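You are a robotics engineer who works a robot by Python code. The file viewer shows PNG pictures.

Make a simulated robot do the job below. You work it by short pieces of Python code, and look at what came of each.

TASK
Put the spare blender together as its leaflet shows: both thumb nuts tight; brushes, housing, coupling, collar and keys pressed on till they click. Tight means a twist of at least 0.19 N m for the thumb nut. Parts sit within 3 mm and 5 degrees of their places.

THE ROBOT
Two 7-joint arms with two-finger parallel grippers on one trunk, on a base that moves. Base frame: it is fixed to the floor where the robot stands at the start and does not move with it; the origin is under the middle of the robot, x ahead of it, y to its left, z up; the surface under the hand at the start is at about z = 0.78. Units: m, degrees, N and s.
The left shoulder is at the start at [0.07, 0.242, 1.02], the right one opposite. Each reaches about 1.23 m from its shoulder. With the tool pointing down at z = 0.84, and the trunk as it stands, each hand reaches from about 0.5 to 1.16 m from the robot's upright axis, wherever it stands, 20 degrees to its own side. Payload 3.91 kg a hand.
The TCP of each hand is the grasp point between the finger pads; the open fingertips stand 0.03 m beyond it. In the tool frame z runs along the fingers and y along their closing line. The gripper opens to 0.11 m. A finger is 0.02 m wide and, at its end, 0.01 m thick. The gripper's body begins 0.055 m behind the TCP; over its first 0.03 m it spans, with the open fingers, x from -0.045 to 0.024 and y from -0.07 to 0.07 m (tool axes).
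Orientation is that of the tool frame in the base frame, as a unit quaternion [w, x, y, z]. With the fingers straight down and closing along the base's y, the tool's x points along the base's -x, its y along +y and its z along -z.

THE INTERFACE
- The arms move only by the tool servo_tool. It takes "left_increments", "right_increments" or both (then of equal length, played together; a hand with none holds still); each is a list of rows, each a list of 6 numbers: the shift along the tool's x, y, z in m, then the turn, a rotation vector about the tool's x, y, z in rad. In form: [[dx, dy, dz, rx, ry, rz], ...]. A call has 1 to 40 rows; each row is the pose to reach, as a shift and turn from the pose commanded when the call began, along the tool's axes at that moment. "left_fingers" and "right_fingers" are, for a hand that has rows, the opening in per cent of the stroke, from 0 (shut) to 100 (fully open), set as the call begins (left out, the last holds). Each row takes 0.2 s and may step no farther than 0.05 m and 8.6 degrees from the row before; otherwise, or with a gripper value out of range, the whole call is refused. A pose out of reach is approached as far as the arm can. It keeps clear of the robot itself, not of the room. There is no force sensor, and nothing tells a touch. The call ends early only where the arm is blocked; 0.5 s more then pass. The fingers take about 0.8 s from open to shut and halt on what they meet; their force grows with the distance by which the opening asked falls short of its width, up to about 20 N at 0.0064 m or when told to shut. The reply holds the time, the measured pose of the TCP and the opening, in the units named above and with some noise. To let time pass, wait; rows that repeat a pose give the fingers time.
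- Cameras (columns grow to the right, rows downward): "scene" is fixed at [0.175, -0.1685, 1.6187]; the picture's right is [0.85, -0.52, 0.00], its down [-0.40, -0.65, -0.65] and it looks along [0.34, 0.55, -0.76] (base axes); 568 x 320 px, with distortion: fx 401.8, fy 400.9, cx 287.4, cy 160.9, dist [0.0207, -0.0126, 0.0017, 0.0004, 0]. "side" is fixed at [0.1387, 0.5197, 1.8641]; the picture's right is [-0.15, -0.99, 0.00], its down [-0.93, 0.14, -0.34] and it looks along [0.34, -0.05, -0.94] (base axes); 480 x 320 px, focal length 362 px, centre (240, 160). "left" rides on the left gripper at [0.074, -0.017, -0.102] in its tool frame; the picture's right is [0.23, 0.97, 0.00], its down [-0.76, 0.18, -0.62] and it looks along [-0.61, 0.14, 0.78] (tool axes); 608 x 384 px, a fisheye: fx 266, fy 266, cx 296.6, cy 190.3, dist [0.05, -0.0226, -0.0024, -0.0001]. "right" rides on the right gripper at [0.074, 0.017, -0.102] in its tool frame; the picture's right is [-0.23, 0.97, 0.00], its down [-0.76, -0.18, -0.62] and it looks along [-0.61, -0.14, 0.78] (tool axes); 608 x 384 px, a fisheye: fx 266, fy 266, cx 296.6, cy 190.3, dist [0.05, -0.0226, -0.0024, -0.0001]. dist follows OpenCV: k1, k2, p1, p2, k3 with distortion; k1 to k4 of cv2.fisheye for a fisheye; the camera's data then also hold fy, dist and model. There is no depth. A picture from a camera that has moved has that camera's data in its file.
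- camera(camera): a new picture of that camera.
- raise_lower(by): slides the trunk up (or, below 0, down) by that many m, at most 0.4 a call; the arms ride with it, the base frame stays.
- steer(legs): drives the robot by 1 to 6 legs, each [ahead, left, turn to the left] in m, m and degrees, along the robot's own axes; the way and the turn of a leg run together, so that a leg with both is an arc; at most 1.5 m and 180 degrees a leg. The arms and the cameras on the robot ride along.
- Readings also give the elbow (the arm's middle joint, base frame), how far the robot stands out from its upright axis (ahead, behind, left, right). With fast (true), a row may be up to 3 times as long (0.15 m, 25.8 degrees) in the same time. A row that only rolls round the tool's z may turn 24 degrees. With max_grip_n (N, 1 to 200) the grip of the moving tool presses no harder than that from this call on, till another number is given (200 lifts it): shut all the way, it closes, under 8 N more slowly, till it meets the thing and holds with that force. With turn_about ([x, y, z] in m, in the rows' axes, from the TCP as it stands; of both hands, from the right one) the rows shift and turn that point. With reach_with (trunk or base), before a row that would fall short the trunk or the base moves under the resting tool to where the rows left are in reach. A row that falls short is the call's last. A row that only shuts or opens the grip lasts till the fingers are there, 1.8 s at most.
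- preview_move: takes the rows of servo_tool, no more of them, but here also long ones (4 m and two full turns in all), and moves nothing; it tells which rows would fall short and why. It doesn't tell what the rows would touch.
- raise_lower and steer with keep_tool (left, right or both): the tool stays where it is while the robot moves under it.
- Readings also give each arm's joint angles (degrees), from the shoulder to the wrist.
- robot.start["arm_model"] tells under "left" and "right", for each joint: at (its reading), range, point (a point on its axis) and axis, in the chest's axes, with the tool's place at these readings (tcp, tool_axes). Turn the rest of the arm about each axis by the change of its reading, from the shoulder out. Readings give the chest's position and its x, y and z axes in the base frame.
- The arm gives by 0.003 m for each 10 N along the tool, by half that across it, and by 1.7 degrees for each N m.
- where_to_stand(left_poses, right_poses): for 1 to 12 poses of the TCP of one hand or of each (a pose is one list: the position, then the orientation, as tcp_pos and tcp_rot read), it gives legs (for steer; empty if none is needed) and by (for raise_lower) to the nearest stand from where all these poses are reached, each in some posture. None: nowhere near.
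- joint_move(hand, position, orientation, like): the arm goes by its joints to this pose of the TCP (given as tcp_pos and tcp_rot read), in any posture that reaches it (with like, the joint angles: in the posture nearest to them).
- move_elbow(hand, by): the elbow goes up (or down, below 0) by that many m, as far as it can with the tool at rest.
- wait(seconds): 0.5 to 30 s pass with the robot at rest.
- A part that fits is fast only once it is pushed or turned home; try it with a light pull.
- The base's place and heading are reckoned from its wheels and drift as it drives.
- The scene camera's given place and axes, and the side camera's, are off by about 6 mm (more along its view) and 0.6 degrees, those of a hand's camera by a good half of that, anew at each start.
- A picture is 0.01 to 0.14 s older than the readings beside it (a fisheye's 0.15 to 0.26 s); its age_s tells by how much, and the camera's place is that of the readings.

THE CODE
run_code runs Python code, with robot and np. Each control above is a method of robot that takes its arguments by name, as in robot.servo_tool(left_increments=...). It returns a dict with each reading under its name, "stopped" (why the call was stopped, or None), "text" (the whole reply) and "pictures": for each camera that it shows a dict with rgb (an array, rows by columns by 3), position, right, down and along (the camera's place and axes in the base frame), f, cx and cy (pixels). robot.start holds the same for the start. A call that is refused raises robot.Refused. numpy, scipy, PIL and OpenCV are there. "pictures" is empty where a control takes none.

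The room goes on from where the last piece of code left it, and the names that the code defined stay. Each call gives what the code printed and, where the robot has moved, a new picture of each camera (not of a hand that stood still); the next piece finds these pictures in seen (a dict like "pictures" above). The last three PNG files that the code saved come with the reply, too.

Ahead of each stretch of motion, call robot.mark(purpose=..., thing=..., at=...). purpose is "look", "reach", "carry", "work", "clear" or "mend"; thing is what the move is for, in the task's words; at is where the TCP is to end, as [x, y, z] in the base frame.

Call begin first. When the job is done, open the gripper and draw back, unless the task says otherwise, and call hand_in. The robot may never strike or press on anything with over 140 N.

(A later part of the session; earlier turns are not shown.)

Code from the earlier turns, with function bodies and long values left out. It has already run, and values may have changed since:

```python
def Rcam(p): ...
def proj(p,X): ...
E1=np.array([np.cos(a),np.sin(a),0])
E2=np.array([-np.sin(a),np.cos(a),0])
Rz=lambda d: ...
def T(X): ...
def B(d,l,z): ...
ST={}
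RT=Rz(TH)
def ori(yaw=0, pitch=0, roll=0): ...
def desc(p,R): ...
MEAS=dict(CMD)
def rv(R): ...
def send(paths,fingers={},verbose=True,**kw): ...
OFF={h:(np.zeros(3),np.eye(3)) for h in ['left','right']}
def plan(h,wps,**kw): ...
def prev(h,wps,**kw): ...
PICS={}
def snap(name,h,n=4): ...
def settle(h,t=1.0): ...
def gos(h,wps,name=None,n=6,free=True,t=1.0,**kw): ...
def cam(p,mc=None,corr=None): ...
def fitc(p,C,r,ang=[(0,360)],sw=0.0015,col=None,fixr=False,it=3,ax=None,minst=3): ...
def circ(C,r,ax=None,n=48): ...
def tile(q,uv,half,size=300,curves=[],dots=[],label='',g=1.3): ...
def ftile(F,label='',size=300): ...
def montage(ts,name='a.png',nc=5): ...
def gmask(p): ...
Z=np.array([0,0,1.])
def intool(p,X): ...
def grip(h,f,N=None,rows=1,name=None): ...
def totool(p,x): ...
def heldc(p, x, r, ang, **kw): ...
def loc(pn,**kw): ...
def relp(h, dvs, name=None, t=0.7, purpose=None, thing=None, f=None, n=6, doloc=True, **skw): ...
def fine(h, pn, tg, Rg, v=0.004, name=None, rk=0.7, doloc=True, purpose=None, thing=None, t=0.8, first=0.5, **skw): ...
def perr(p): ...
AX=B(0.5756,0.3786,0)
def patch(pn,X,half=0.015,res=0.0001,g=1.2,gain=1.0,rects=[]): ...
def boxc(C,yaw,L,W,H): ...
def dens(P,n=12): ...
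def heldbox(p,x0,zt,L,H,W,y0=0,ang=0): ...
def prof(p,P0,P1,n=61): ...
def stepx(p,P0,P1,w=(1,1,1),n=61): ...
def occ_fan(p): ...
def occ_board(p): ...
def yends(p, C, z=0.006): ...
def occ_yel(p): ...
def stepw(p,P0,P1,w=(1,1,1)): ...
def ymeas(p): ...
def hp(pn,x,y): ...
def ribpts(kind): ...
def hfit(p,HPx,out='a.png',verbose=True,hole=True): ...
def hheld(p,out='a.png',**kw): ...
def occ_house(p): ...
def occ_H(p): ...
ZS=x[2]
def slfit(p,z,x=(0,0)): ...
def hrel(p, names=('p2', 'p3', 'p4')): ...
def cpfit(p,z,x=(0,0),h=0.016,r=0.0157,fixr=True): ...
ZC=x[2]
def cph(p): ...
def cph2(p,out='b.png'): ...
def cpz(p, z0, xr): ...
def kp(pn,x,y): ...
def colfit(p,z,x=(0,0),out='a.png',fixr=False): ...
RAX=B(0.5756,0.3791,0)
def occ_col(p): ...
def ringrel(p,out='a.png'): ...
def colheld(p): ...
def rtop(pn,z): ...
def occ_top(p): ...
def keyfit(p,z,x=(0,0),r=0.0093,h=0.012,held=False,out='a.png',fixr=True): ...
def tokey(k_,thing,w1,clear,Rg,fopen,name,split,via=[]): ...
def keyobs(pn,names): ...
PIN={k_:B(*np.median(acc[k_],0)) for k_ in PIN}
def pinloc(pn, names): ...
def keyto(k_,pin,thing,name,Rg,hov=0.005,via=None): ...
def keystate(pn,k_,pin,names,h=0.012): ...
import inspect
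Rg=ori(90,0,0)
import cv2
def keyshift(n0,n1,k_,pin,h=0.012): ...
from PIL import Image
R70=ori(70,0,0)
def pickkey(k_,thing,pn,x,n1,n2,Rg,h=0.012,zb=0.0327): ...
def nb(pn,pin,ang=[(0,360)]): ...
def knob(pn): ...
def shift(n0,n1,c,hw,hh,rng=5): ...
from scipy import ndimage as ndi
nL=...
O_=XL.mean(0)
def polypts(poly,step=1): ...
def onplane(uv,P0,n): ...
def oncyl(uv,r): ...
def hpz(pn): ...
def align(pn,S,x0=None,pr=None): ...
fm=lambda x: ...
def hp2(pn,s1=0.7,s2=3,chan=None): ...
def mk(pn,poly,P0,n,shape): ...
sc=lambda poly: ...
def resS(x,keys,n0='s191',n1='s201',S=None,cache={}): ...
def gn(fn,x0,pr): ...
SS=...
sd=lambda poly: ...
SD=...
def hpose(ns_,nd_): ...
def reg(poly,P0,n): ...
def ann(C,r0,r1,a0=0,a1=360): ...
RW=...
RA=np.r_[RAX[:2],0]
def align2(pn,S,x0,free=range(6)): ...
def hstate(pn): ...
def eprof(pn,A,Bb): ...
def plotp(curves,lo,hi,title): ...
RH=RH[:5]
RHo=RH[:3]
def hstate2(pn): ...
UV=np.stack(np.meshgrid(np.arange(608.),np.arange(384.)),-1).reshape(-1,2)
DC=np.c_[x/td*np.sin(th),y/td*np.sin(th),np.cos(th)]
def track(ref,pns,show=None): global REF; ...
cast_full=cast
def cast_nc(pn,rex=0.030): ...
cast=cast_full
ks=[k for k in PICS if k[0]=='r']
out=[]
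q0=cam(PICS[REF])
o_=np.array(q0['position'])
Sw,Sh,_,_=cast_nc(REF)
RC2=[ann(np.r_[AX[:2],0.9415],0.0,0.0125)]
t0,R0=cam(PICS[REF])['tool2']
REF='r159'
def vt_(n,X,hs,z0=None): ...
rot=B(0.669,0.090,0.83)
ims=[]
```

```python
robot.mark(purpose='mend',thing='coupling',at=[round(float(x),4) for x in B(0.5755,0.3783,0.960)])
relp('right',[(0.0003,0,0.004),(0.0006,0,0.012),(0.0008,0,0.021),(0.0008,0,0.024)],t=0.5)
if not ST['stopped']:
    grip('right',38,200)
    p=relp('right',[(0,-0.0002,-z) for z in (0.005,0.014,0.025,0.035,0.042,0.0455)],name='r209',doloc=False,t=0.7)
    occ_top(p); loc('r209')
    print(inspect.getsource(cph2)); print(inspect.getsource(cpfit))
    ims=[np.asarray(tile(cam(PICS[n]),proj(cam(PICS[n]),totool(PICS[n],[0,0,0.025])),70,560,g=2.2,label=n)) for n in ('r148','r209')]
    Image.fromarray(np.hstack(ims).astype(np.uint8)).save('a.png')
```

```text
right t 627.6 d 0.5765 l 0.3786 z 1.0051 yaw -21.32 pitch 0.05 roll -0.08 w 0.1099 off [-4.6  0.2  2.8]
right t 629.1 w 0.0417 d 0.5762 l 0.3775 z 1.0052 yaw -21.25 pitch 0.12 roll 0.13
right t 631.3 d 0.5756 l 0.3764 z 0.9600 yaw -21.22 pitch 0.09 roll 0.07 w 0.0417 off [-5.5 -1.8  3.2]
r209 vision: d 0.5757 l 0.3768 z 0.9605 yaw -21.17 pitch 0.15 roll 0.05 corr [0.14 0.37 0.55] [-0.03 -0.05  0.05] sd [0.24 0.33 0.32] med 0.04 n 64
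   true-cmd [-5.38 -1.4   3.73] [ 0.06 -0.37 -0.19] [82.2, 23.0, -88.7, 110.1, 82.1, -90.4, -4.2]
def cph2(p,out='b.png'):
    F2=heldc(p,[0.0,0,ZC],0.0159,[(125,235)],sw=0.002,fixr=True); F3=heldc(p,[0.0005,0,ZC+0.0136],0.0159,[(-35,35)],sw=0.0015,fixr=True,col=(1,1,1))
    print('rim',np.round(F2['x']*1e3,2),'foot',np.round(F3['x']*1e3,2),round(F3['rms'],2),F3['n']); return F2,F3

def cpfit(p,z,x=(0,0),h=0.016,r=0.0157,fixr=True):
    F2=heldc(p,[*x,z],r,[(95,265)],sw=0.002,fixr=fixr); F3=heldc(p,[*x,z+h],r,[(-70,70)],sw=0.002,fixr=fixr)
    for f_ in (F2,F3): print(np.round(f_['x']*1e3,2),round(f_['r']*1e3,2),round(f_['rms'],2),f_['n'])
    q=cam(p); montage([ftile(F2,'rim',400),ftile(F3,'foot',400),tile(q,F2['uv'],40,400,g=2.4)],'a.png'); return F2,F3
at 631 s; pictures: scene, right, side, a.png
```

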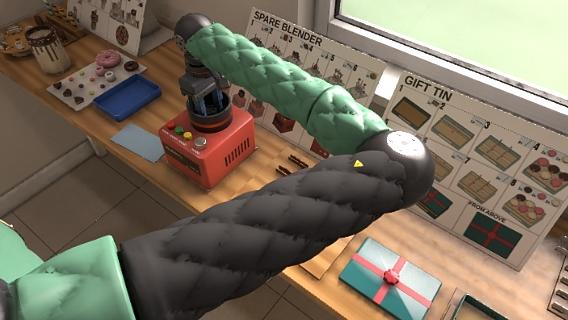

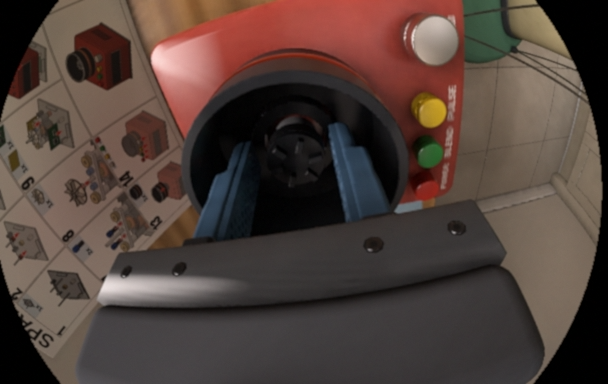

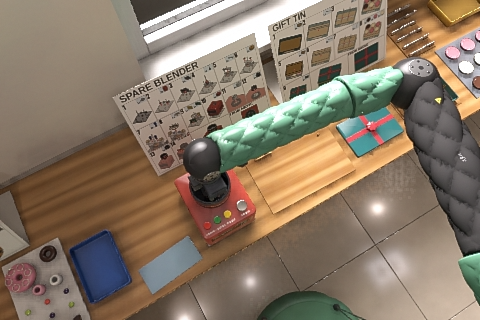

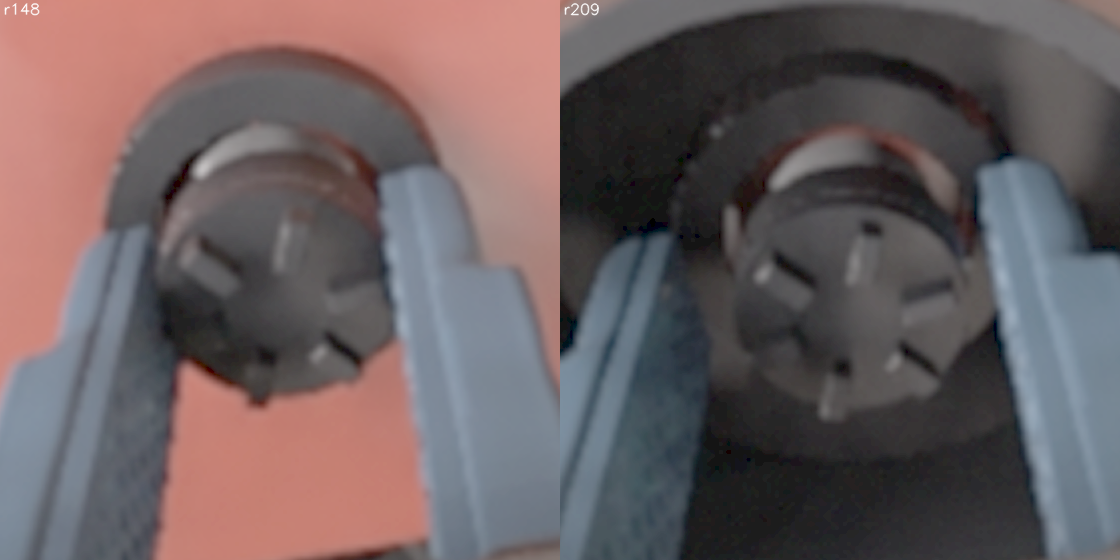

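```python
import types
def gl(fn,seen):
    if fn in seen: return set()
    seen.add(fn); names=set()
    def co(c):
        names.update(c.co_names)
        for k_ in c.co_consts:
            if isinstance(k_,types.CodeType): co(k_)
    co(fn.__code__); out=set()
    for n in names:
        if n in globals():
            v=globals()[n]
            if isinstance(v,types.FunctionType) and v.__module__==loc.__module__: out|=gl(v,seen)
            elif not isinstance(v,types.ModuleType) and not callable(v): out.add(n)
    return out
s_=set(); allg=set()
for fn in (ori,desc,relp,grip,gos,fine,plan,prev,send,snap,loc,occ_top,heldc,tile,ftile,montage,intool,totool,keystate,cph2,colheld): allg|=gl(fn,s_)
print({n:(type(globals()[n]).__name__,getattr(globals()[n],'shape',None)) for n in sorted(allg)})
```

```text
{'ACT': ('list', None), 'AX': ('ndarray', (3,)), 'CHROMA': ('set', None), 'CMD': ('dict', None), 'E1': ('ndarray', (3,)), 'E2': ('ndarray', (3,)), 'EOBS': ('dict', None), 'H': ('float64', ()), 'HIST': ('list', None), 'KH': ('dict', None), 'KR': ('dict', None), 'LFP': ('tuple', None), 'LOG': ('list', None), 'MC': ('dict', None), 'MEAS': ('dict', None), 'MPT': ('dict', None), 'OBS': ('dict', None), 'OFF': ('dict', None), 'PAR': ('dict', None), 'PICS': ('dict', None), 'PIN': ('dict', None), 'PRIM': ('dict', None), 'R0': ('ndarray', (3, 3)), 'RAX': ('ndarray', (3,)), 'RT': ('ndarray', (3, 3)), 'ST': ('dict', None), 'TIGHT': ('tuple', None), 'W': ('float64', ()), 'X3': ('dict', None), 'Z': ('ndarray', (3,)), 'ZC': ('float64', ()), 'ZH': ('float', None), 'ZK': ('float', None), 'c_': ('ndarray', (6,)), 'r_': ('dict', None), 'robot': ('Robot', <function Robot.__getattr__.<locals>.call at 0x7f0b51044ae0>), 'x': ('ndarray', (233472,))}
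at 631 s; pictures: none, as the robot has not moved
```

```python
R0=(RT@Rz(90)).T@Rg; print(np.round(R0,6).tolist(),np.abs(ori(70,0,0)-R70).max(),desc(*MEAS['right']))
assert np.abs(ori(70,0,0)-R70).max()<1e-9
cph2(PICS['r148']); print('ZC',ZC)
robot.mark(purpose='mend',thing='coupling',at=[round(float(v),4) for v in B(0.5755,0.3783,1.013)])
p=grip('right',0,12,name='r210'); occ_top(p); loc('r210')
if not ST['stopped']:
    p=relp('right',[(0,0.0005,z) for z in (0.0003,0.001,0.003,0.005,0.007,0.009,0.012,0.017,0.026,0.038,0.048,0.053)],name='r211',doloc=False,t=0.6,f=0,max_grip_n=200)
    occ_top(p); loc('r211'); F2,F3=cph2(p)
    ims=[np.asarray(tile(cam(PICS[n]),proj(cam(PICS[n]),totool(PICS[n],[0.005,0,0.03])),70,560,g=2.2,label=n)) for n in ('r210','r211')]
    Image.fromarray(np.hstack(ims).astype(np.uint8)).save('a.png')
```

```text
[[-1.0, -0.0, 0.0], [0.0, 1.0, 0.0], [0.0, 0.0, -1.0]] 2.220446049250313e-16 d 0.5756 l 0.3764 z 0.9600 yaw 89.88 pitch 0.18 roll -0.16
rim [-0.34 -0.24 19.68] foot [ 0.2  -0.16 33.28] 0.05 17
ZC 0.01967672725048861
right t 632.8 w 0.0312 d 0.5754 l 0.3774 z 0.9602 yaw 89.90 pitch -0.05 roll -0.04
r210 vision: d 0.5757 l 0.3774 z 0.9602 yaw 89.89 pitch -0.05 roll -0.05 corr [ 0.25 -0.01  0.06] [-0.   -0.01 -0.01] sd [0.25 0.33 0.32] med 0.04 n 64
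   true-cmd [-5.41 -0.81  3.41] [-0.13 -0.22 -0.22] [82.2, 23.0, -88.7, 110.0, 82.2, -90.5, -4.2]
right t 636.1 d 0.5762 l 0.3779 z 1.0133 yaw 89.91 pitch 0.04 roll -0.03 w 0.0311 off [-4.9 -0.8  3.5]
r211 vision: d 0.5751 l 0.3779 z 1.0133 yaw 89.94 pitch -0.05 roll 0.06 corr [-1.08  0.02  0.05] [-0.1   0.08  0.03] sd [0.3  0.35 0.31] med 0.06 n 107
   true-cmd [-6.02 -0.77  3.52] [-0.13 -0.11 -0.17] [84.8, 22.8, -85.8, 110.5, 85.9, -93.5, -3.7]
rim [-2.08 -0.53 19.68] foot [ 0.78  0.11 33.28] 0.17 7
at 636 s; pictures: scene, right, side, a.png
```

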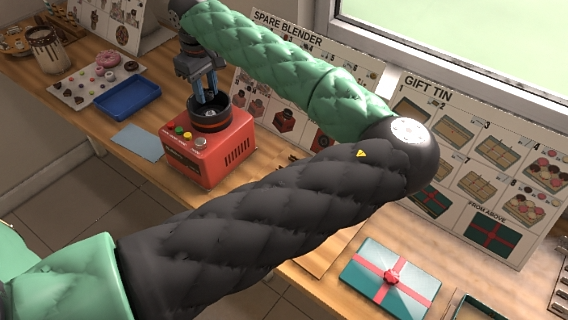

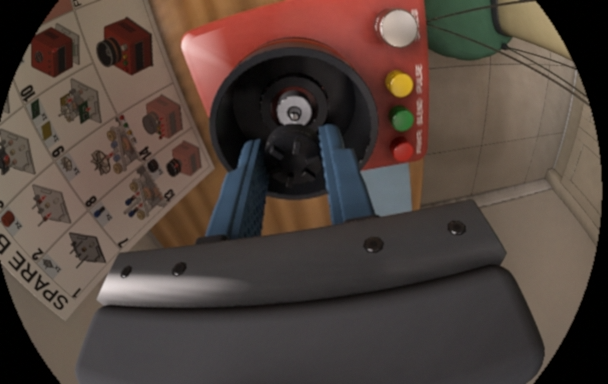

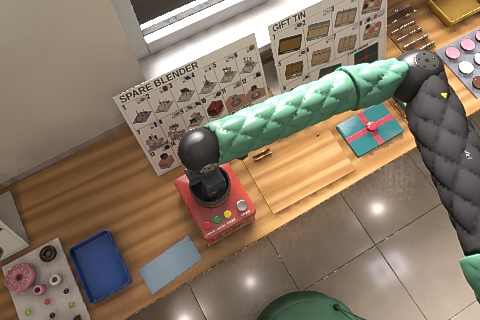

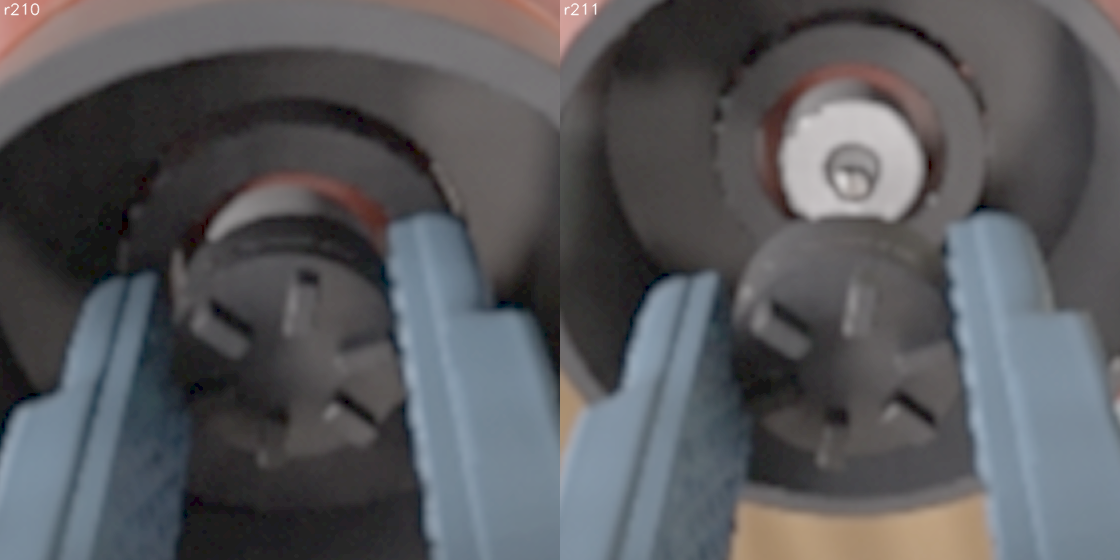

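```python
ims=[]
for n in ('r135','r139','r142','r211'):
    p=PICS[n]; q=cam(p); 
    ims.append(np.asarray(tile(q,proj(q,AX+Z*0.926),26 if n=='r211' else 38,450,[circ(AX+Z*0.9351,0.004),circ(AX+Z*0.929,0.0125)],g=1.5,label=n)))
    if n in('r142','r211'):
        for z in (0.925,0.927,0.929,0.931):
            F=fitc(p,AX+Z*z,0.0125,sw=0.002); print(n,z,np.round(T(F['C'])*1e3,2),round(F['r']*1e3,2),round(F['rms'],2))
Image.fromarray(np.hstack(ims).astype(np.uint8)).save('a.png'); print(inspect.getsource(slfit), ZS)
```

```text
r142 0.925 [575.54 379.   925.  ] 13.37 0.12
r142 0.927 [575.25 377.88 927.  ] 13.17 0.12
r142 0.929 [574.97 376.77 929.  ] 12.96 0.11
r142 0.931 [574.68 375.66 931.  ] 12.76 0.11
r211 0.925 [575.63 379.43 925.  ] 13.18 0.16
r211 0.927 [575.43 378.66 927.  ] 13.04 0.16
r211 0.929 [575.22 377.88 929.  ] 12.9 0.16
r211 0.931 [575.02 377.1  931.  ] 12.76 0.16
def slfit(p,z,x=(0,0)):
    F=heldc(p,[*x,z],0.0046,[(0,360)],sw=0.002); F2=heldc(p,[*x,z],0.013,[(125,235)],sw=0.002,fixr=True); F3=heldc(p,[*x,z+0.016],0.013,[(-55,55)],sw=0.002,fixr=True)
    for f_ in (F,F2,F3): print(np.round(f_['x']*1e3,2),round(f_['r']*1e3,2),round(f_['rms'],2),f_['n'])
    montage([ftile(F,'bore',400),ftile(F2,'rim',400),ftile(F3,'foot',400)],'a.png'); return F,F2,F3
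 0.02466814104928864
at 636 s; pictures: a.png
```

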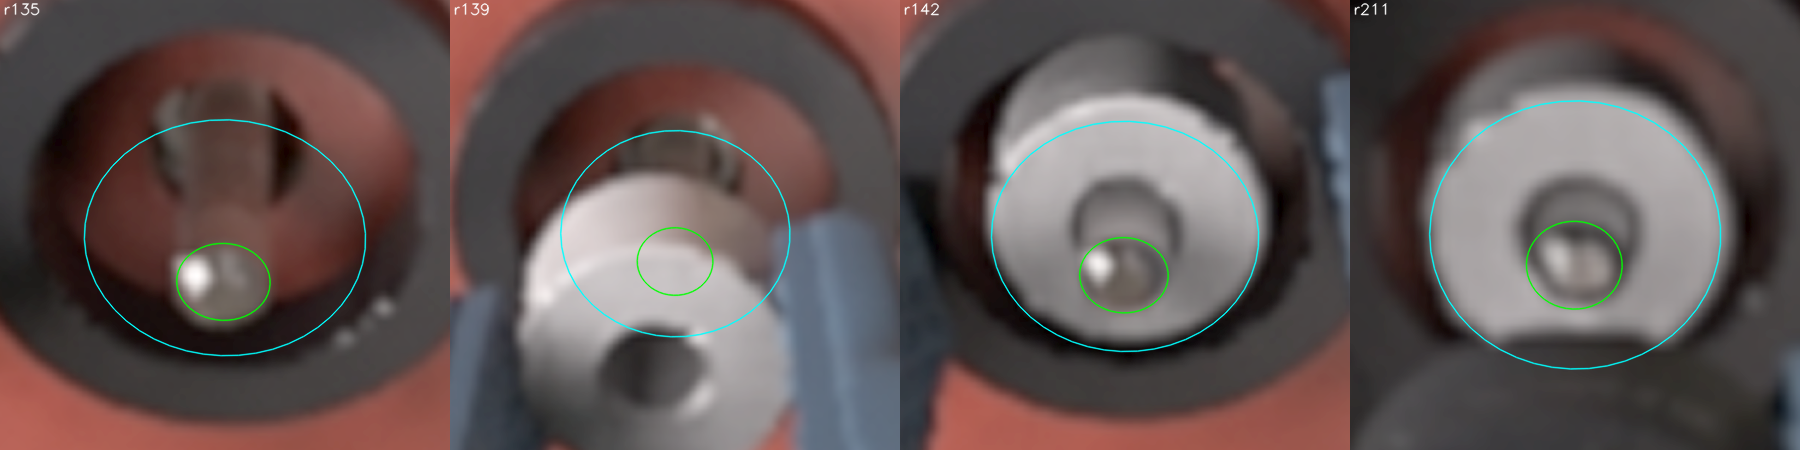

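```python
OFF['right']=(B(-0.0047,0.0,0.0037),OFF['right'][1])
PK=np.array([0.455,0.572])
wps=[(B(0.54,0.44,1.015),Rg,0.035),(B(0.468,0.55,0.975),Rg,0.04),(B(*PK,0.89),Rg,0.035),(B(*PK,0.84),Rg,0.015),(B(*PK,0.8197),Rg,0.006)]
path=plan('right',wps); print(np.round([T(v+OFF['right'][0]) for v,_ in path],3)); tx=prev('right',wps); print(tx)
if 'every row' in tx:
    p=gos('right',wps,'r212',purpose='mend',thing='coupling',t=0.7); occ_top(p); loc('r212')
    ims=[np.asarray(tile(cam(PICS[n]),proj(cam(PICS[n]),totool(PICS[n],[0.005,0,0.03])),70,560,g=2.0,label=n)) for n in ('r211','r212')]
    Image.fromarray(np.hstack(ims).astype(np.uint8)).save('a.png')
```

```text
[[0.57  0.389 1.014]
 [0.556 0.414 1.014]
 [0.538 0.443 1.012]
 [0.518 0.473 1.003]
 [0.498 0.504 0.992]
 [0.479 0.533 0.98 ]
 [0.466 0.553 0.959]
 [0.461 0.562 0.928]
 [0.457 0.569 0.898]
 [0.455 0.572 0.878]
 [0.455 0.572 0.864]
 [0.455 0.572 0.85 ]
 [0.455 0.572 0.839]
 [0.455 0.572 0.832]
 [0.455 0.572 0.827]
 [0.455 0.572 0.822]
 [0.455 0.572 0.82 ]]
every row is in reach
right t 640.7 d 0.4566 l 0.5732 z 0.8188 yaw 89.94 pitch 0.10 roll 0.04 w 0.0311 | err mm [ 1.62  1.18 -0.88] deg [ 0.1   0.04 -0.06] off [-3.1  1.2  2.8] q [ 74   2 -98 102  72 -85  11]
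r212 vision: d 0.4561 l 0.5715 z 0.8186 yaw 89.93 pitch 0.06 roll 0.05 corr [-0.54 -1.72 -0.27] [-0.05  0.02 -0.02] sd [0.32 0.15 0.52] med 0.10 n 20
   true-cmd [-3.62 -0.55  2.56] [-0.02 -0.11 -0.19] [74.2, 1.9, -98.3, 102.2, 72.2, -84.8, 11.3]
at 641 s; pictures: scene, right, side, a.png
```

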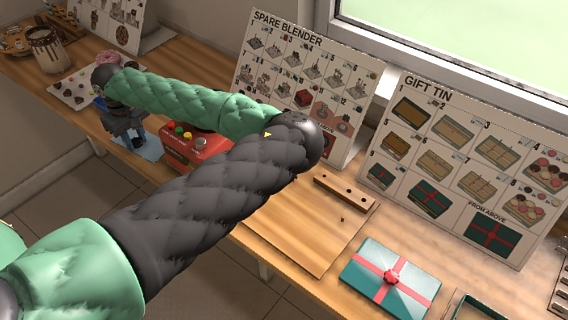

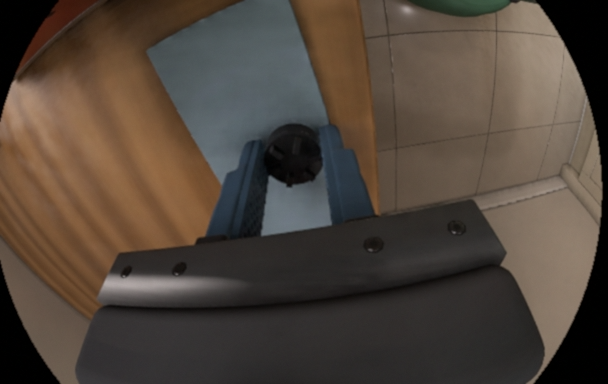

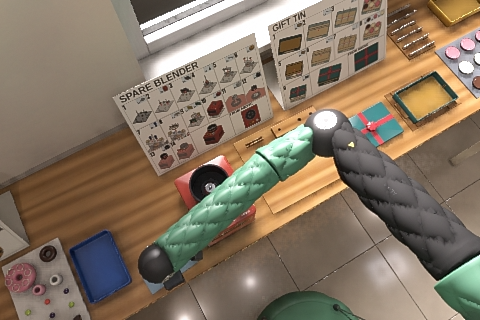

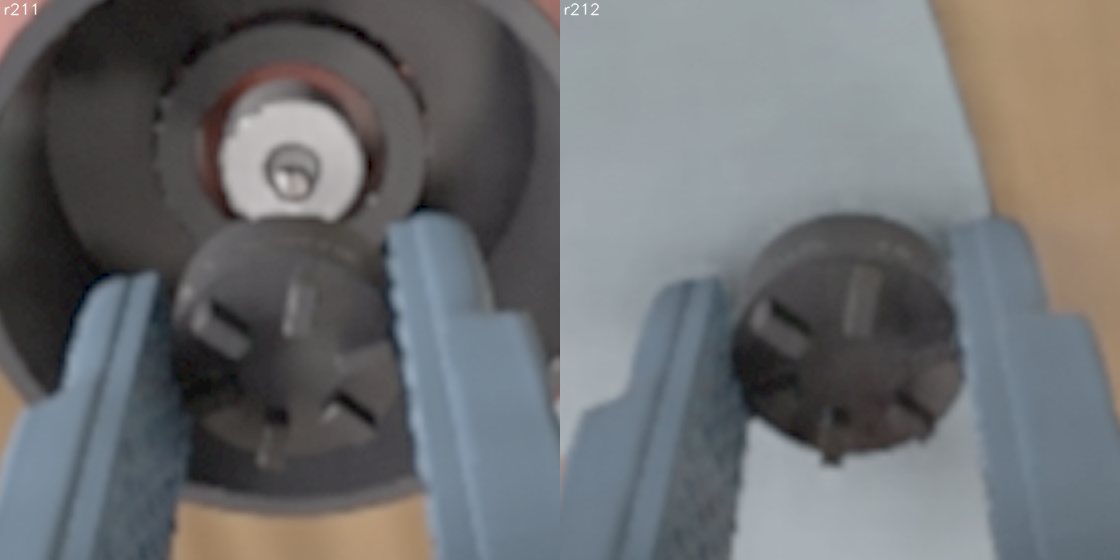

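```python
robot.mark(purpose='mend',thing='coupling',at=[round(float(v),4) for v in B(0.456,0.571,0.87)])
p=grip('right',38,200,name='r213'); occ_top(p); loc('r213'); cph2(p); cph2(PICS['r212'])
OFF['right']=(B(-0.0049,-0.0002,0.0038),OFF['right'][1])
wps=[(B(0.4555,0.5718,0.835),Rg,0.012),(B(0.457,0.570,0.90),Rg,0.035),(B(0.47,0.548,0.985),Rg,0.04),(B(0.55,0.42,1.02),Rg,0.04),(B(0.5752,0.3778,1.013),Rg,0.018),(B(0.5752,0.3778,1.003),Rg,0.008)]
path=plan('right',wps); P_=np.array([T(v+OFF['right'][0]) for v,_ in path]); print(np.round(P_,3)); tx=prev('right',wps); print(tx)
k=int(np.argmax(P_[:,2]>0.94))+1
if 'every row' in tx and not ST['stopped']:
    r=send({'right':path[:k]},{},verbose=False)
    if not r['stopped']:
        robot.mark(purpose='mend',thing='housing',at=[round(float(v),4) for v in wps[-1][0]])
        send({'right':path[k:]},{'right':100},verbose=False); settle('right',0.8)
        p=snap('r214','right',8); occ_top(p); loc('r214')
        xx_=intool(p,np.r_[RAX[:2],0.966]); print('rim model',np.round(xx_*1e3,2))
        F=heldc(p,xx_,0.0531,[(35,70),(290,325),(115,150),(210,245)],sw=0.002,minst=1.5); print('rim',np.round(F['x']*1e3,2),round(F['r']*1e3,2),F['n'],F['rms'])
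        F2=heldc(p,xx_,0.0493,[(-60,60)],sw=0.002,col=(1,1,1),fixr=True,minst=1.5); print('inner',np.round(F2['x']*1e3,2)); hstate2('r214')
        ims=[np.asarray(tile(cam(PICS[n]),proj(cam(PICS[n]),totool(PICS[n],[0.005,0,0.03])),70,560,g=2.0,label=n)) for n in ('r212','r213')]
        Image.fromarray(np.hstack(ims).astype(np.uint8)).save('a.png')
```

```text
right t 641.9 w 0.0422 d 0.4557 l 0.5729 z 0.8191 yaw 89.91 pitch -0.08 roll 0.07
r213 vision: d 0.4556 l 0.5718 z 0.8190 yaw 89.91 pitch -0.11 roll 0.07 corr [-0.17 -1.04 -0.06] [-0.03  0.    0.  ] sd [0.32 0.15 0.52] med 0.13 n 19
   true-cmd [-4.12 -0.19  3.02] [-0.19 -0.09 -0.2 ] [74.2, 1.8, -98.3, 102.1, 72.3, -84.8, 11.2]
rim [ 0.54  0.41 19.68] foot [-0.46  0.2  33.28] 0.03 18
rim [-2.17 -0.1  19.68] foot [ 0.76  1.1  33.28] 0.2 16
[[0.455 0.572 0.824]
 [0.456 0.572 0.839]
 [0.456 0.571 0.867]
 [0.458 0.568 0.903]
 [0.463 0.56  0.94 ]
 [0.471 0.547 0.973]
 [0.486 0.522 0.992]
 [0.506 0.49  1.001]
 [0.527 0.457 1.01 ]
 [0.545 0.428 1.017]
 [0.558 0.407 1.018]
 [0.567 0.392 1.015]
 [0.573 0.381 1.012]
 [0.575 0.378 1.006]
 [0.575 0.378 1.003]]
every row is in reach
r214 vision: d 0.5748 l 0.3784 z 1.0032 yaw 89.85 pitch -0.10 roll 0.00 corr [-1.36 -0.39  1.02] [-0.06  0.03 -0.03] sd [0.3  0.35 0.31] med 0.07 n 97
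   true-cmd [-5.27  0.44  3.97] [-0.08 -0.13 -0.32] [84.2, 22.9, -86.3, 110.6, 85.1, -93.0, -3.7]
rim model [-0.73 -0.77 37.17]
rim [-0.09 -0.44 37.17] 53.38 36 0.09842535981498604
inner [-0.66 -0.83 37.17]
r214 hand [-1.1, -0.49, 24.33, 0.17, -0.03, -0.19] | moved [-0.42, -1.2, 0.2, 0.16, 0.03, -0.05] | without collar [-0.08, -0.4, -0.17, -0.27, 0.23, 0.02] | coupling [-0.16, 0.21]
at 647 s; pictures: scene, right, side, a.png
```

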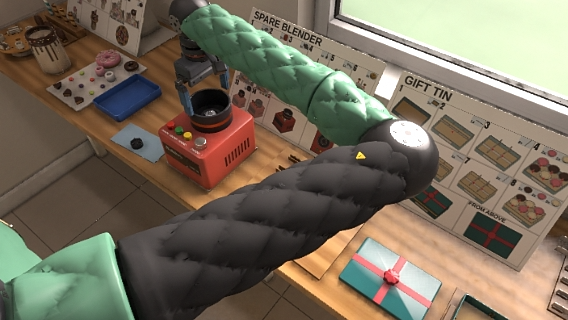

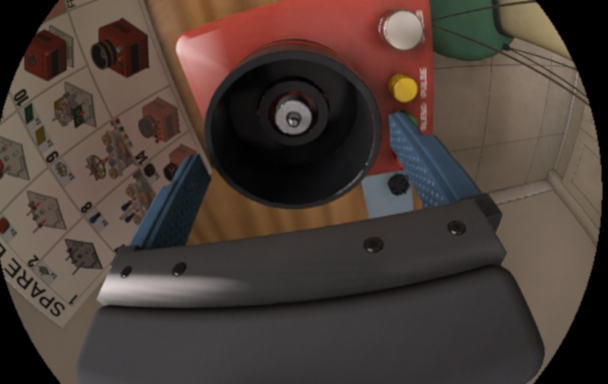

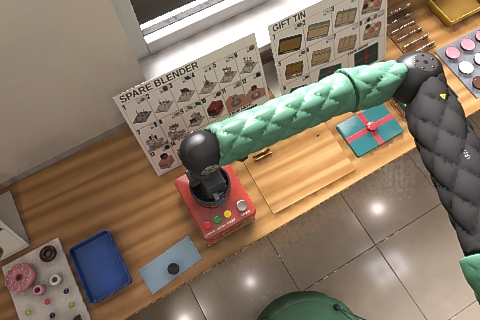

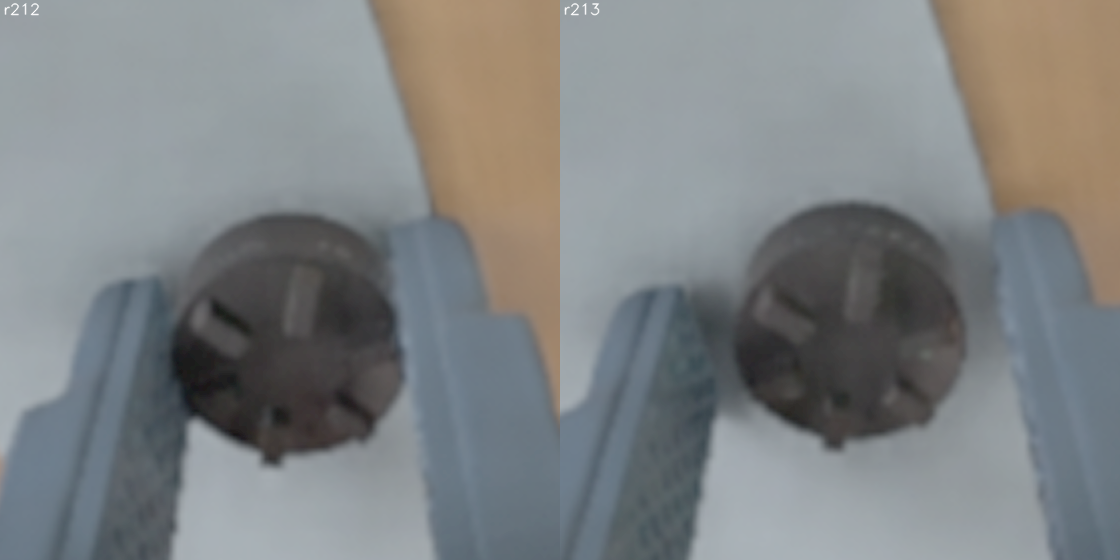

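```python
p=relp('right',[(0.0003,0,-z) for z in (0.002,0.005,0.009,0.014,0.019,0.0238)],name='r215',doloc=False,purpose='mend',thing='housing',t=0.6)
occ_top(p); loc('r215'); ZK=intool(p,np.r_[RAX[:2],0.966])[2]; print(ZK); colheld(p); hstate2('r215')
```

```text
right t 648.8 d 0.5751 l 0.3769 z 0.9787 yaw 89.88 pitch 0.10 roll -0.06 w 0.1097 off [-5.3 -1.1  3.3]
r215 vision: d 0.5743 l 0.3772 z 0.9792 yaw 89.92 pitch 0.02 roll -0.05 corr [-0.8   0.26  0.51] [-0.08  0.01  0.04] sd [0.26 0.34 0.31] med 0.06 n 78
   true-cmd [-6.09 -0.79  3.76] [ 0.04 -0.18 -0.25] [83.8, 23.0, -88.0, 110.4, 84.0, -91.3, -3.8]
0.013162889626529672
rim [-0.69 -0.75 13.16] 53.53 inner near [-1.49 -1.12 13.16]
r215 hand [-1.08, -1.23, 0.14, 0.19, -0.03, -0.18] | moved [-0.41, -1.13, 0.04, -0.01, -0.01, -0.14] | without collar [-1.08, -1.15, 0.15, 0.06, -0.36, -0.17] | coupling [0.34, -0.55]
at 649 s; pictures: scene, right, side
```

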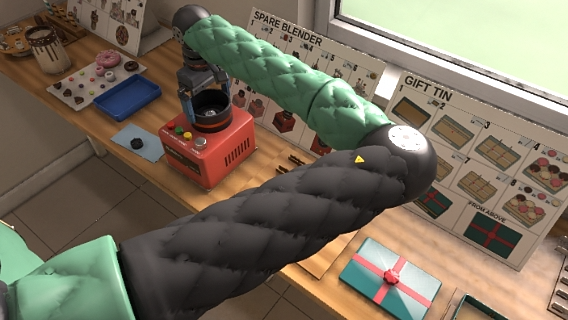

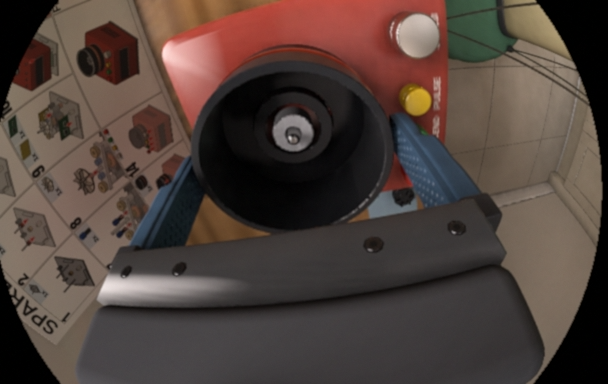

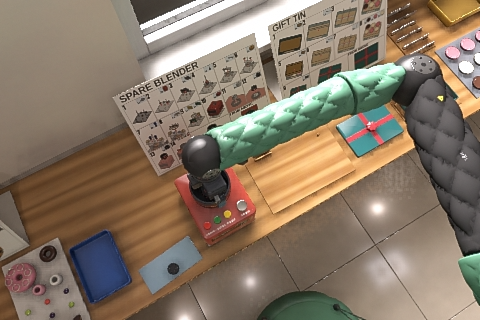

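```python
robot.mark(purpose='mend',thing='housing',at=[round(float(v),4) for v in B(0.5753,0.3783,0.997)])
p=grip('right',0,12,name='r216'); occ_top(p); loc('r216'); hstate2('r216')
if not ST['stopped']:
    p=relp('right',[(0.0002,0.0004,z) for z in (0.0004,0.001,0.0025,0.0045,0.007,0.010,0.013,0.016,0.018)],name='r217',doloc=False,t=0.7,f=0,max_grip_n=200,n=8)
    occ_top(p); loc('r217')
    def hheld2(pn):
        t1,R1_=cam(PICS[pn])['tool2']; t0_,R0_=cam(PICS[REF])['tool2']; x0=np.r_[T(t1-t0_)*1e3,np.degrees(T(rv(R1_@R0_.T)))]
        w_=align2(pn,RW,x0); h_=align2(pn,RH,np.zeros(6)); h2=align2(pn,RHo,h_)
        print(pn,'hand',np.round(w_,2).tolist(),'| hand vs housing',np.round(h_,2).tolist(),np.round(h2,2).tolist(),'| housing moved',np.round(w_-h_,2).tolist()); return w_,h_
    hheld2('r217'); snap('s217','scene',8)
    g=np.asarray(PICS['s217']['rgb'],np.float32)[70:205,140:275]; a=np.clip(cv2.resize(np.clip(255*(g/255)**0.75,0,255),None,fx=5,fy=5,interpolation=cv2.INTER_CUBIC),0,255).astype(np.uint8)
    q=cam(p); b=np.asarray(tile(q,proj(q,AX+Z*0.94),40,675,g=1.8)).astype(np.uint8); Image.fromarray(np.hstack([a,b])).save('a.png')
```

```text
right t 650.0 w 0.1065 d 0.5751 l 0.3766 z 0.9778 yaw 89.83 pitch -0.10 roll 0.14
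r216 vision: d 0.5747 l 0.3773 z 0.9794 yaw 89.88 pitch -0.11 roll 0.04 corr [-0.47  0.7   1.61] [-0.01 -0.1   0.05] sd [0.26 0.34 0.31] med 0.05 n 78
   true-cmd [-5.74 -0.74  4.03] [-0.09 -0.09 -0.29] [83.8, 23.0, -88.0, 110.3, 84.2, -91.4, -3.9]
r216 hand [-0.81, -1.33, 0.56, 0.11, 0.07, -0.21] | moved [-0.83, -1.18, 0.09, -0.02, 0.03, -0.08] | without collar [-1.32, -1.34, 0.21, 0.15, -0.24, -0.14] | coupling [-0.39, -0.11]
right t 652.8 d 0.5764 l 0.3790 z 0.9977 yaw 89.85 pitch -0.02 roll -0.01 w 0.1061 off [-4.2  0.6  4.3]
r217 vision: d 0.5760 l 0.3790 z 0.9978 yaw 89.90 pitch -0.14 roll -0.03 corr [-0.4  -0.03  0.16] [-0.11 -0.03  0.05] sd [0.28 0.35 0.31] med 0.09 n 95
   true-cmd [-4.64  0.57  4.44] [-0.11 -0.16 -0.27] [84.8, 22.8, -87.0, 110.3, 85.3, -92.4, -3.7]
r217 hand [0.34, 0.61, 18.83, 0.04, -0.03, -0.23] | hand vs housing [-0.0, -0.14, 0.58, 0.04, 0.0, -0.09] [1.18, 0.06, 0.34, -0.17, 0.62, 0.03] | housing moved [0.34, 0.75, 18.25, 0.0, -0.03, -0.14]
at 653 s; pictures: scene, right, side, a.png
```

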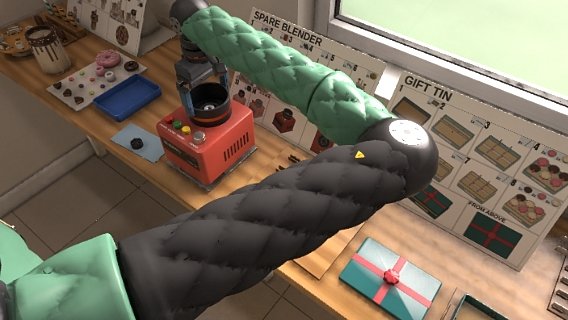

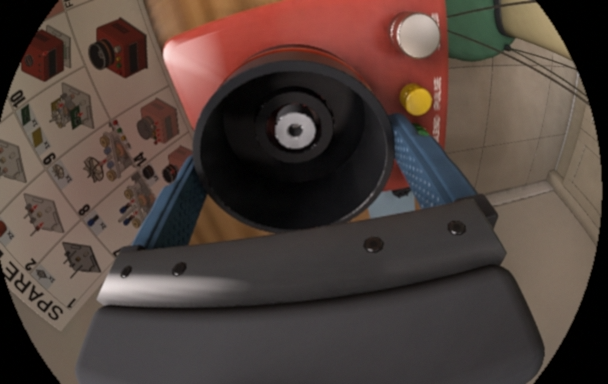

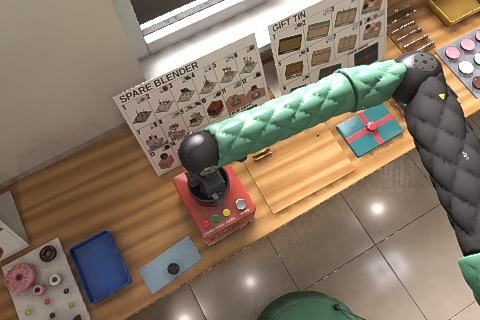

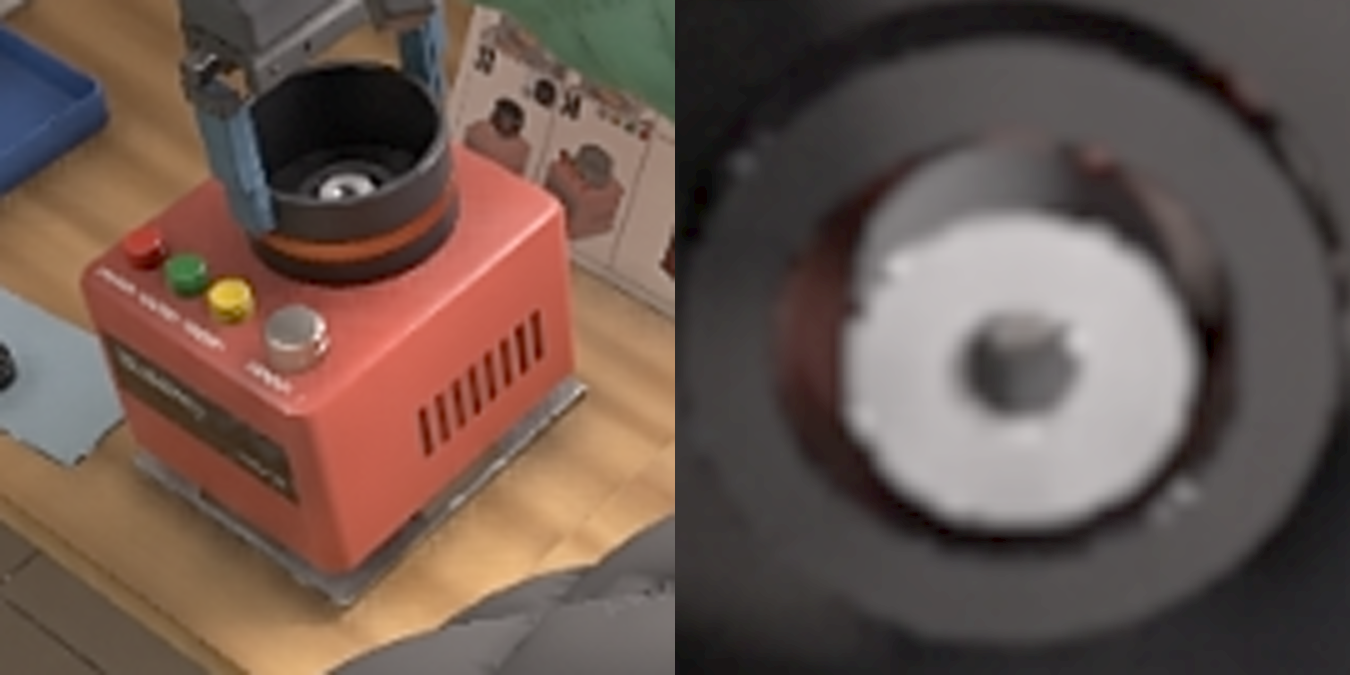

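```python
p=relp('right',[(-0.0002,-0.0004,-z) for z in (0.001,0.003,0.006,0.009,0.012,0.0145,0.016)],name='r218',doloc=False,purpose='mend',thing='housing',t=0.7,n=8)
occ_top(p); loc('r218'); hheld2('r218')
q=cam(p); Image.fromarray(np.asarray(tile(q,proj(q,AX+Z*0.93),40,500,g=1.8)).astype(np.uint8)).save('a.png')
```

```text
right t 655.4 d 0.5751 l 0.3786 z 0.9821 yaw 89.82 pitch -0.10 roll 0.02 w 0.1061 off [-5.3  0.6  4.7]
r218 vision: d 0.5749 l 0.3782 z 0.9820 yaw 89.85 pitch -0.20 roll 0.03 corr [-0.16 -0.36 -0.07] [-0.1   0.01  0.03] sd [0.26 0.34 0.31] med 0.05 n 80
   true-cmd [-5.5   0.25  4.6 ] [-0.17 -0.1  -0.32] [83.7, 22.9, -87.7, 110.4, 84.1, -91.7, -3.8]
r218 hand [-0.61, -0.48, 2.71, 0.06, -0.01, -0.21] | hand vs housing [0.01, -0.16, 0.53, 0.1, 0.03, -0.11] [0.37, -0.17, 0.53, 0.11, 0.2, -0.07] | housing moved [-0.62, -0.32, 2.18, -0.04, -0.04, -0.1]
at 655 s; pictures: scene, right, side, a.png
```

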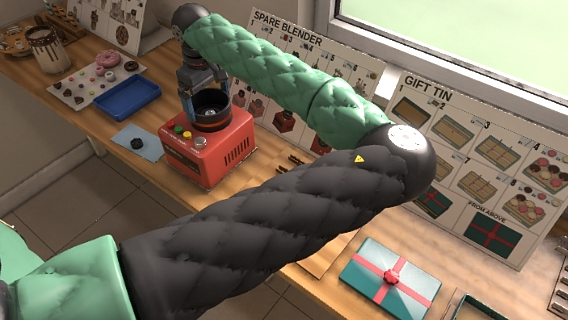

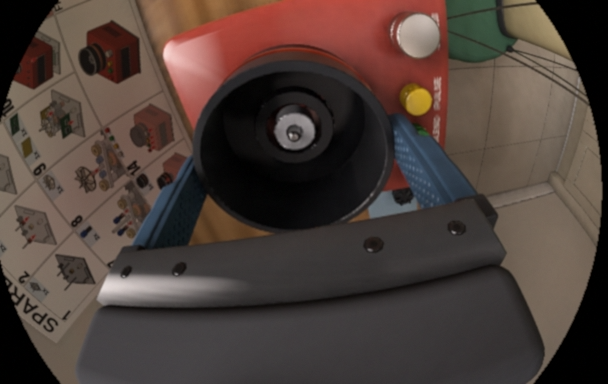

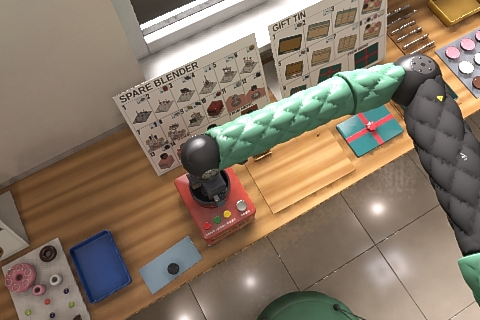

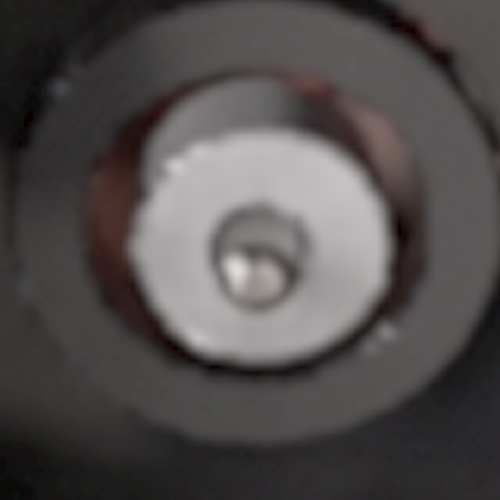

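```python
p=relp('right',[(0.0001,0.0001,-z) for z in (0.0015,0.0035,0.006,0.0085,0.0108)],name='r219',doloc=False,purpose='work',thing='housing',t=0.8,n=8)
occ_top(p); loc('r219'); hheld2('r219'); hstate2('r219')
snap('s219','scene',12); snap('d219','side',12); hpose('s219','d219')
def edgepos(pn):
    o=[]
    for A_,B_ in [(B(0.475,0.297,0.787),B(0.635,0.297,0.787)),(B(0.458,0.44,0.787),B(0.458,0.315,0.787))]:
        oo,pr_,n_=eprof(pn,A_,B_); rg=pr_[:,0]/pr_[:,1]; rg=(rg-rg[-30:].mean())/(rg[:5].mean()-rg[-30:].mean()); o.append(rg[:65].sum()*0.1)
    return np.array(o)
for n in ('sc_h5','s191','s204','s208','s219'): print(n,'housing l,d against first seat',np.round((edgepos(n)-edgepos('sc_k'))/[-0.33,-0.35],2))
```

```text
right t 657.4 d 0.5760 l 0.3777 z 0.9789 yaw 89.89 pitch 0.14 roll 0.07 w 0.1061 off [-4.5 -0.4 12.3]
r219 vision: d 0.5752 l 0.3774 z 0.9795 yaw 89.87 pitch 0.05 roll 0.07 corr [-0.82 -0.28  0.62] [-0.09  0.   -0.02] sd [0.26 0.34 0.31] med 0.06 n 78
   true-cmd [-5.35 -0.7  12.89] [ 0.08 -0.06 -0.3 ] [83.4, 22.9, -87.7, 110.0, 84.0, -91.5, -4.2]
r219 hand [-0.33, -1.21, 0.54, 0.25, 0.1, -0.21] | hand vs housing [0.06, -0.23, 0.52, 0.31, 0.04, -0.15] [0.5, -0.09, 0.36, 0.14, 0.3, -0.08] | housing moved [-0.39, -0.98, 0.01, -0.06, 0.06, -0.06]
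r219 hand [-0.33, -1.21, 0.54, 0.25, 0.1, -0.21] | moved [-0.39, -0.98, 0.01, -0.06, 0.06, -0.06] | without collar [-0.83, -1.12, 0.17, 0.11, -0.2, -0.13] | coupling [0.47, -1.34]
s219 housing [-0.41 -0.59  0.28  0.07 -0.03 -0.09] 7810 corner lifts FL FR RL RR [0.34, 0.13, 0.43, 0.23]
sc_h5 housing l,d against first seat [ 0.05 -0.09]
s191 housing l,d against first seat [ 0.74 -0.53]
s204 housing l,d against first seat [-1.13  0.3 ]
s208 housing l,d against first seat [-1.15 -0.42]
s219 housing l,d against first seat [-0.88 -0.47]
at 657 s; pictures: scene, side
```

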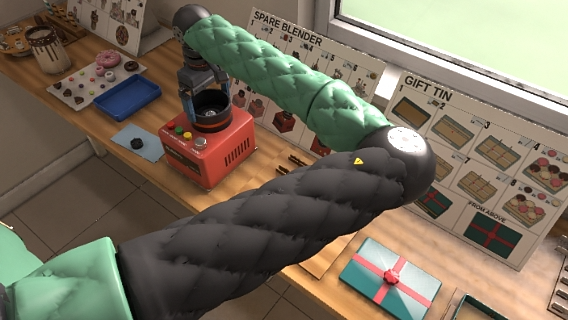

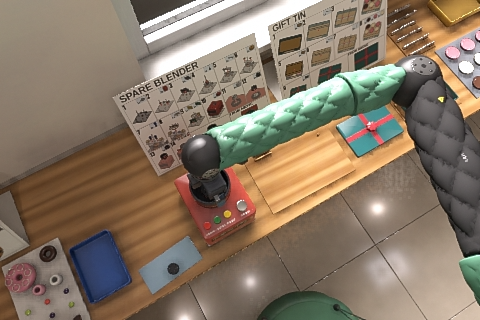

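```python
p=relp('right',[(0,0,z) for z in (0.003,0.0062,0.0084,0.0093,0.0099)],name='r220',doloc=False,purpose='work',thing='housing',t=0.7,n=8)
occ_top(p); loc('r220'); hheld2('r220')
snap('s220','scene',12); snap('d220','side',12)
xx_,_,cc_=gn(lambda v:np.r_[resS(v,list(SS),'s219','s220',SS),resS(v,list(SD),'d219','d220',SD)],np.zeros(6),[3,3,3,1,1,1]); print('against the pressed state',np.round(xx_,2),round(cc_)); print(np.round((edgepos('s220')-edgepos('sc_k'))/[-0.33,-0.35],2))
```

```text
right t 659.5 d 0.5769 l 0.3768 z 0.9808 yaw 89.90 pitch -0.14 roll 0.07 w 0.1061 off [-3.6 -1.3  4.3]
r220 vision: d 0.5761 l 0.3772 z 0.9817 yaw 89.91 pitch -0.16 roll 0.07 corr [-0.82  0.37  0.91] [-0.03 -0.01  0.01] sd [0.26 0.34 0.31] med 0.05 n 80
   true-cmd [-4.43 -0.91  5.21] [-0.14 -0.06 -0.26] [83.6, 22.9, -87.5, 110.2, 84.2, -91.9, -4.1]
r220 hand [0.76, -1.3, 2.89, 0.06, 0.14, -0.19] | hand vs housing [-0.13, -0.5, 2.48, 0.22, -0.08, -0.14] [0.6, 0.19, 2.6, -0.32, 0.33, -0.13] | housing moved [0.89, -0.8, 0.42, -0.16, 0.22, -0.05]
against the pressed state [ 0.81 -0.03  0.43  0.02 -0.02  0.09] 8135
[-1.03  1.06]
at 660 s; pictures: scene, side
```

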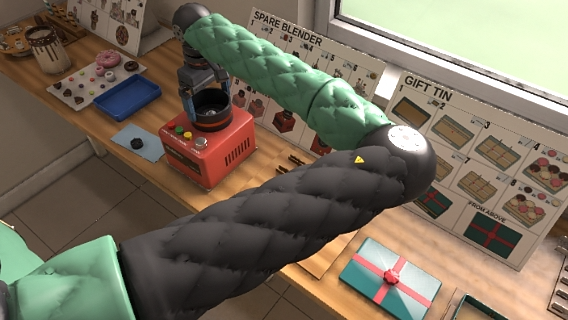

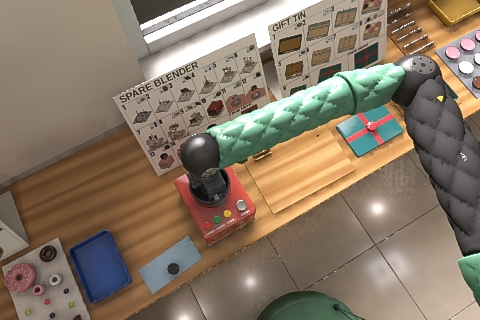

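```python
def parts(ref,pns):
    global REF,q0,o_
    old=REF; REF=ref; q0=cam(PICS[ref]); o_=np.array(q0['position']); Sw,Sh,room,hou=cast_nc(ref,0.058)
    Sc=[ann(RA+Z*0.966,0.046,0.0545,200,340),ann(RA+Z*0.966,0.047,0.052,140,200),ann(RA+Z*0.966,0.047,0.052,-20,40)]; Sr=[ann(RA+Z*0.9222,0.015,0.021,190,350)]; Ss=[ann(np.r_[AX[:2],0.9275],0.005,0.015)]
    t0_,R0_=cam(PICS[ref])['tool2']
    for pn in pns:
        t1,R1_=cam(PICS[pn])['tool2']; x0=np.r_[T(t1-t0_)*1e3,np.degrees(T(rv(R1_@R0_.T)))]
        w_=align2(pn,Sw,x0); h_=align2(pn,Sh,w_); c_=align2(pn,Sc,np.zeros(6)); r_=align2(pn,Sr,h_,(0,2)); s_=align2(pn,Ss,h_,(0,2))
        print(pn,'hand',np.round(w_,2).tolist(),'\n   housing moved',np.round(w_-h_,2).tolist(),'collar moved',np.round(w_-c_,2).tolist(),'ring',np.round((w_-r_)[[0,2]],2).tolist(),'sleeve',np.round((w_-s_)[[0,2]],2).tolist())
    REF=old; q0=cam(PICS[REF]); o_=np.array(q0['position'])
parts('r219',['r218','r220'])
ims=[]
for n in ['r219','r220']:
    g=np.asarray(PICS[n]['rgb'],np.float32)[0:250,150:470]; ims.append(cv2.resize(np.clip(255*(g/255)**0.5,0,255),None,fx=2.8,fy=2.8,interpolation=cv2.INTER_CUBIC))
Image.fromarray(np.clip(np.hstack(ims),0,255).astype(np.uint8)).save('a.png')
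out=[]
for n in ('s219','s220'):
    g=np.asarray(PICS[n]['rgb'],np.float32)[75:200,145:270]; out.append(cv2.resize(np.clip(255*(g/255)**0.7,0,255),None,fx=6,fy=6,interpolation=cv2.INTER_CUBIC))
Image.fromarray(np.clip(np.hstack(out),0,255).astype(np.uint8)).save('b.png')
```

```text
r218 hand [-0.28, 0.71, 2.16, -0.2, -0.11, 0.01] 
   housing moved [-0.14, 0.77, 1.93, -0.13, -0.02, 0.01] collar moved [-0.26, 0.65, 2.11, -0.07, -0.14, -0.09] ring [-0.15, 2.13] sleeve [-0.15, 2.03]
r220 hand [1.09, -0.05, 2.35, -0.2, 0.04, 0.01] 
   housing moved [0.95, 0.07, -0.03, -0.03, 0.01, 0.08] collar moved [1.11, -0.06, 2.29, -0.16, 0.01, -0.08] ring [0.86, 0.34] sleeve [0.8, 0.05]
at 660 s; pictures: a.png, b.png
```

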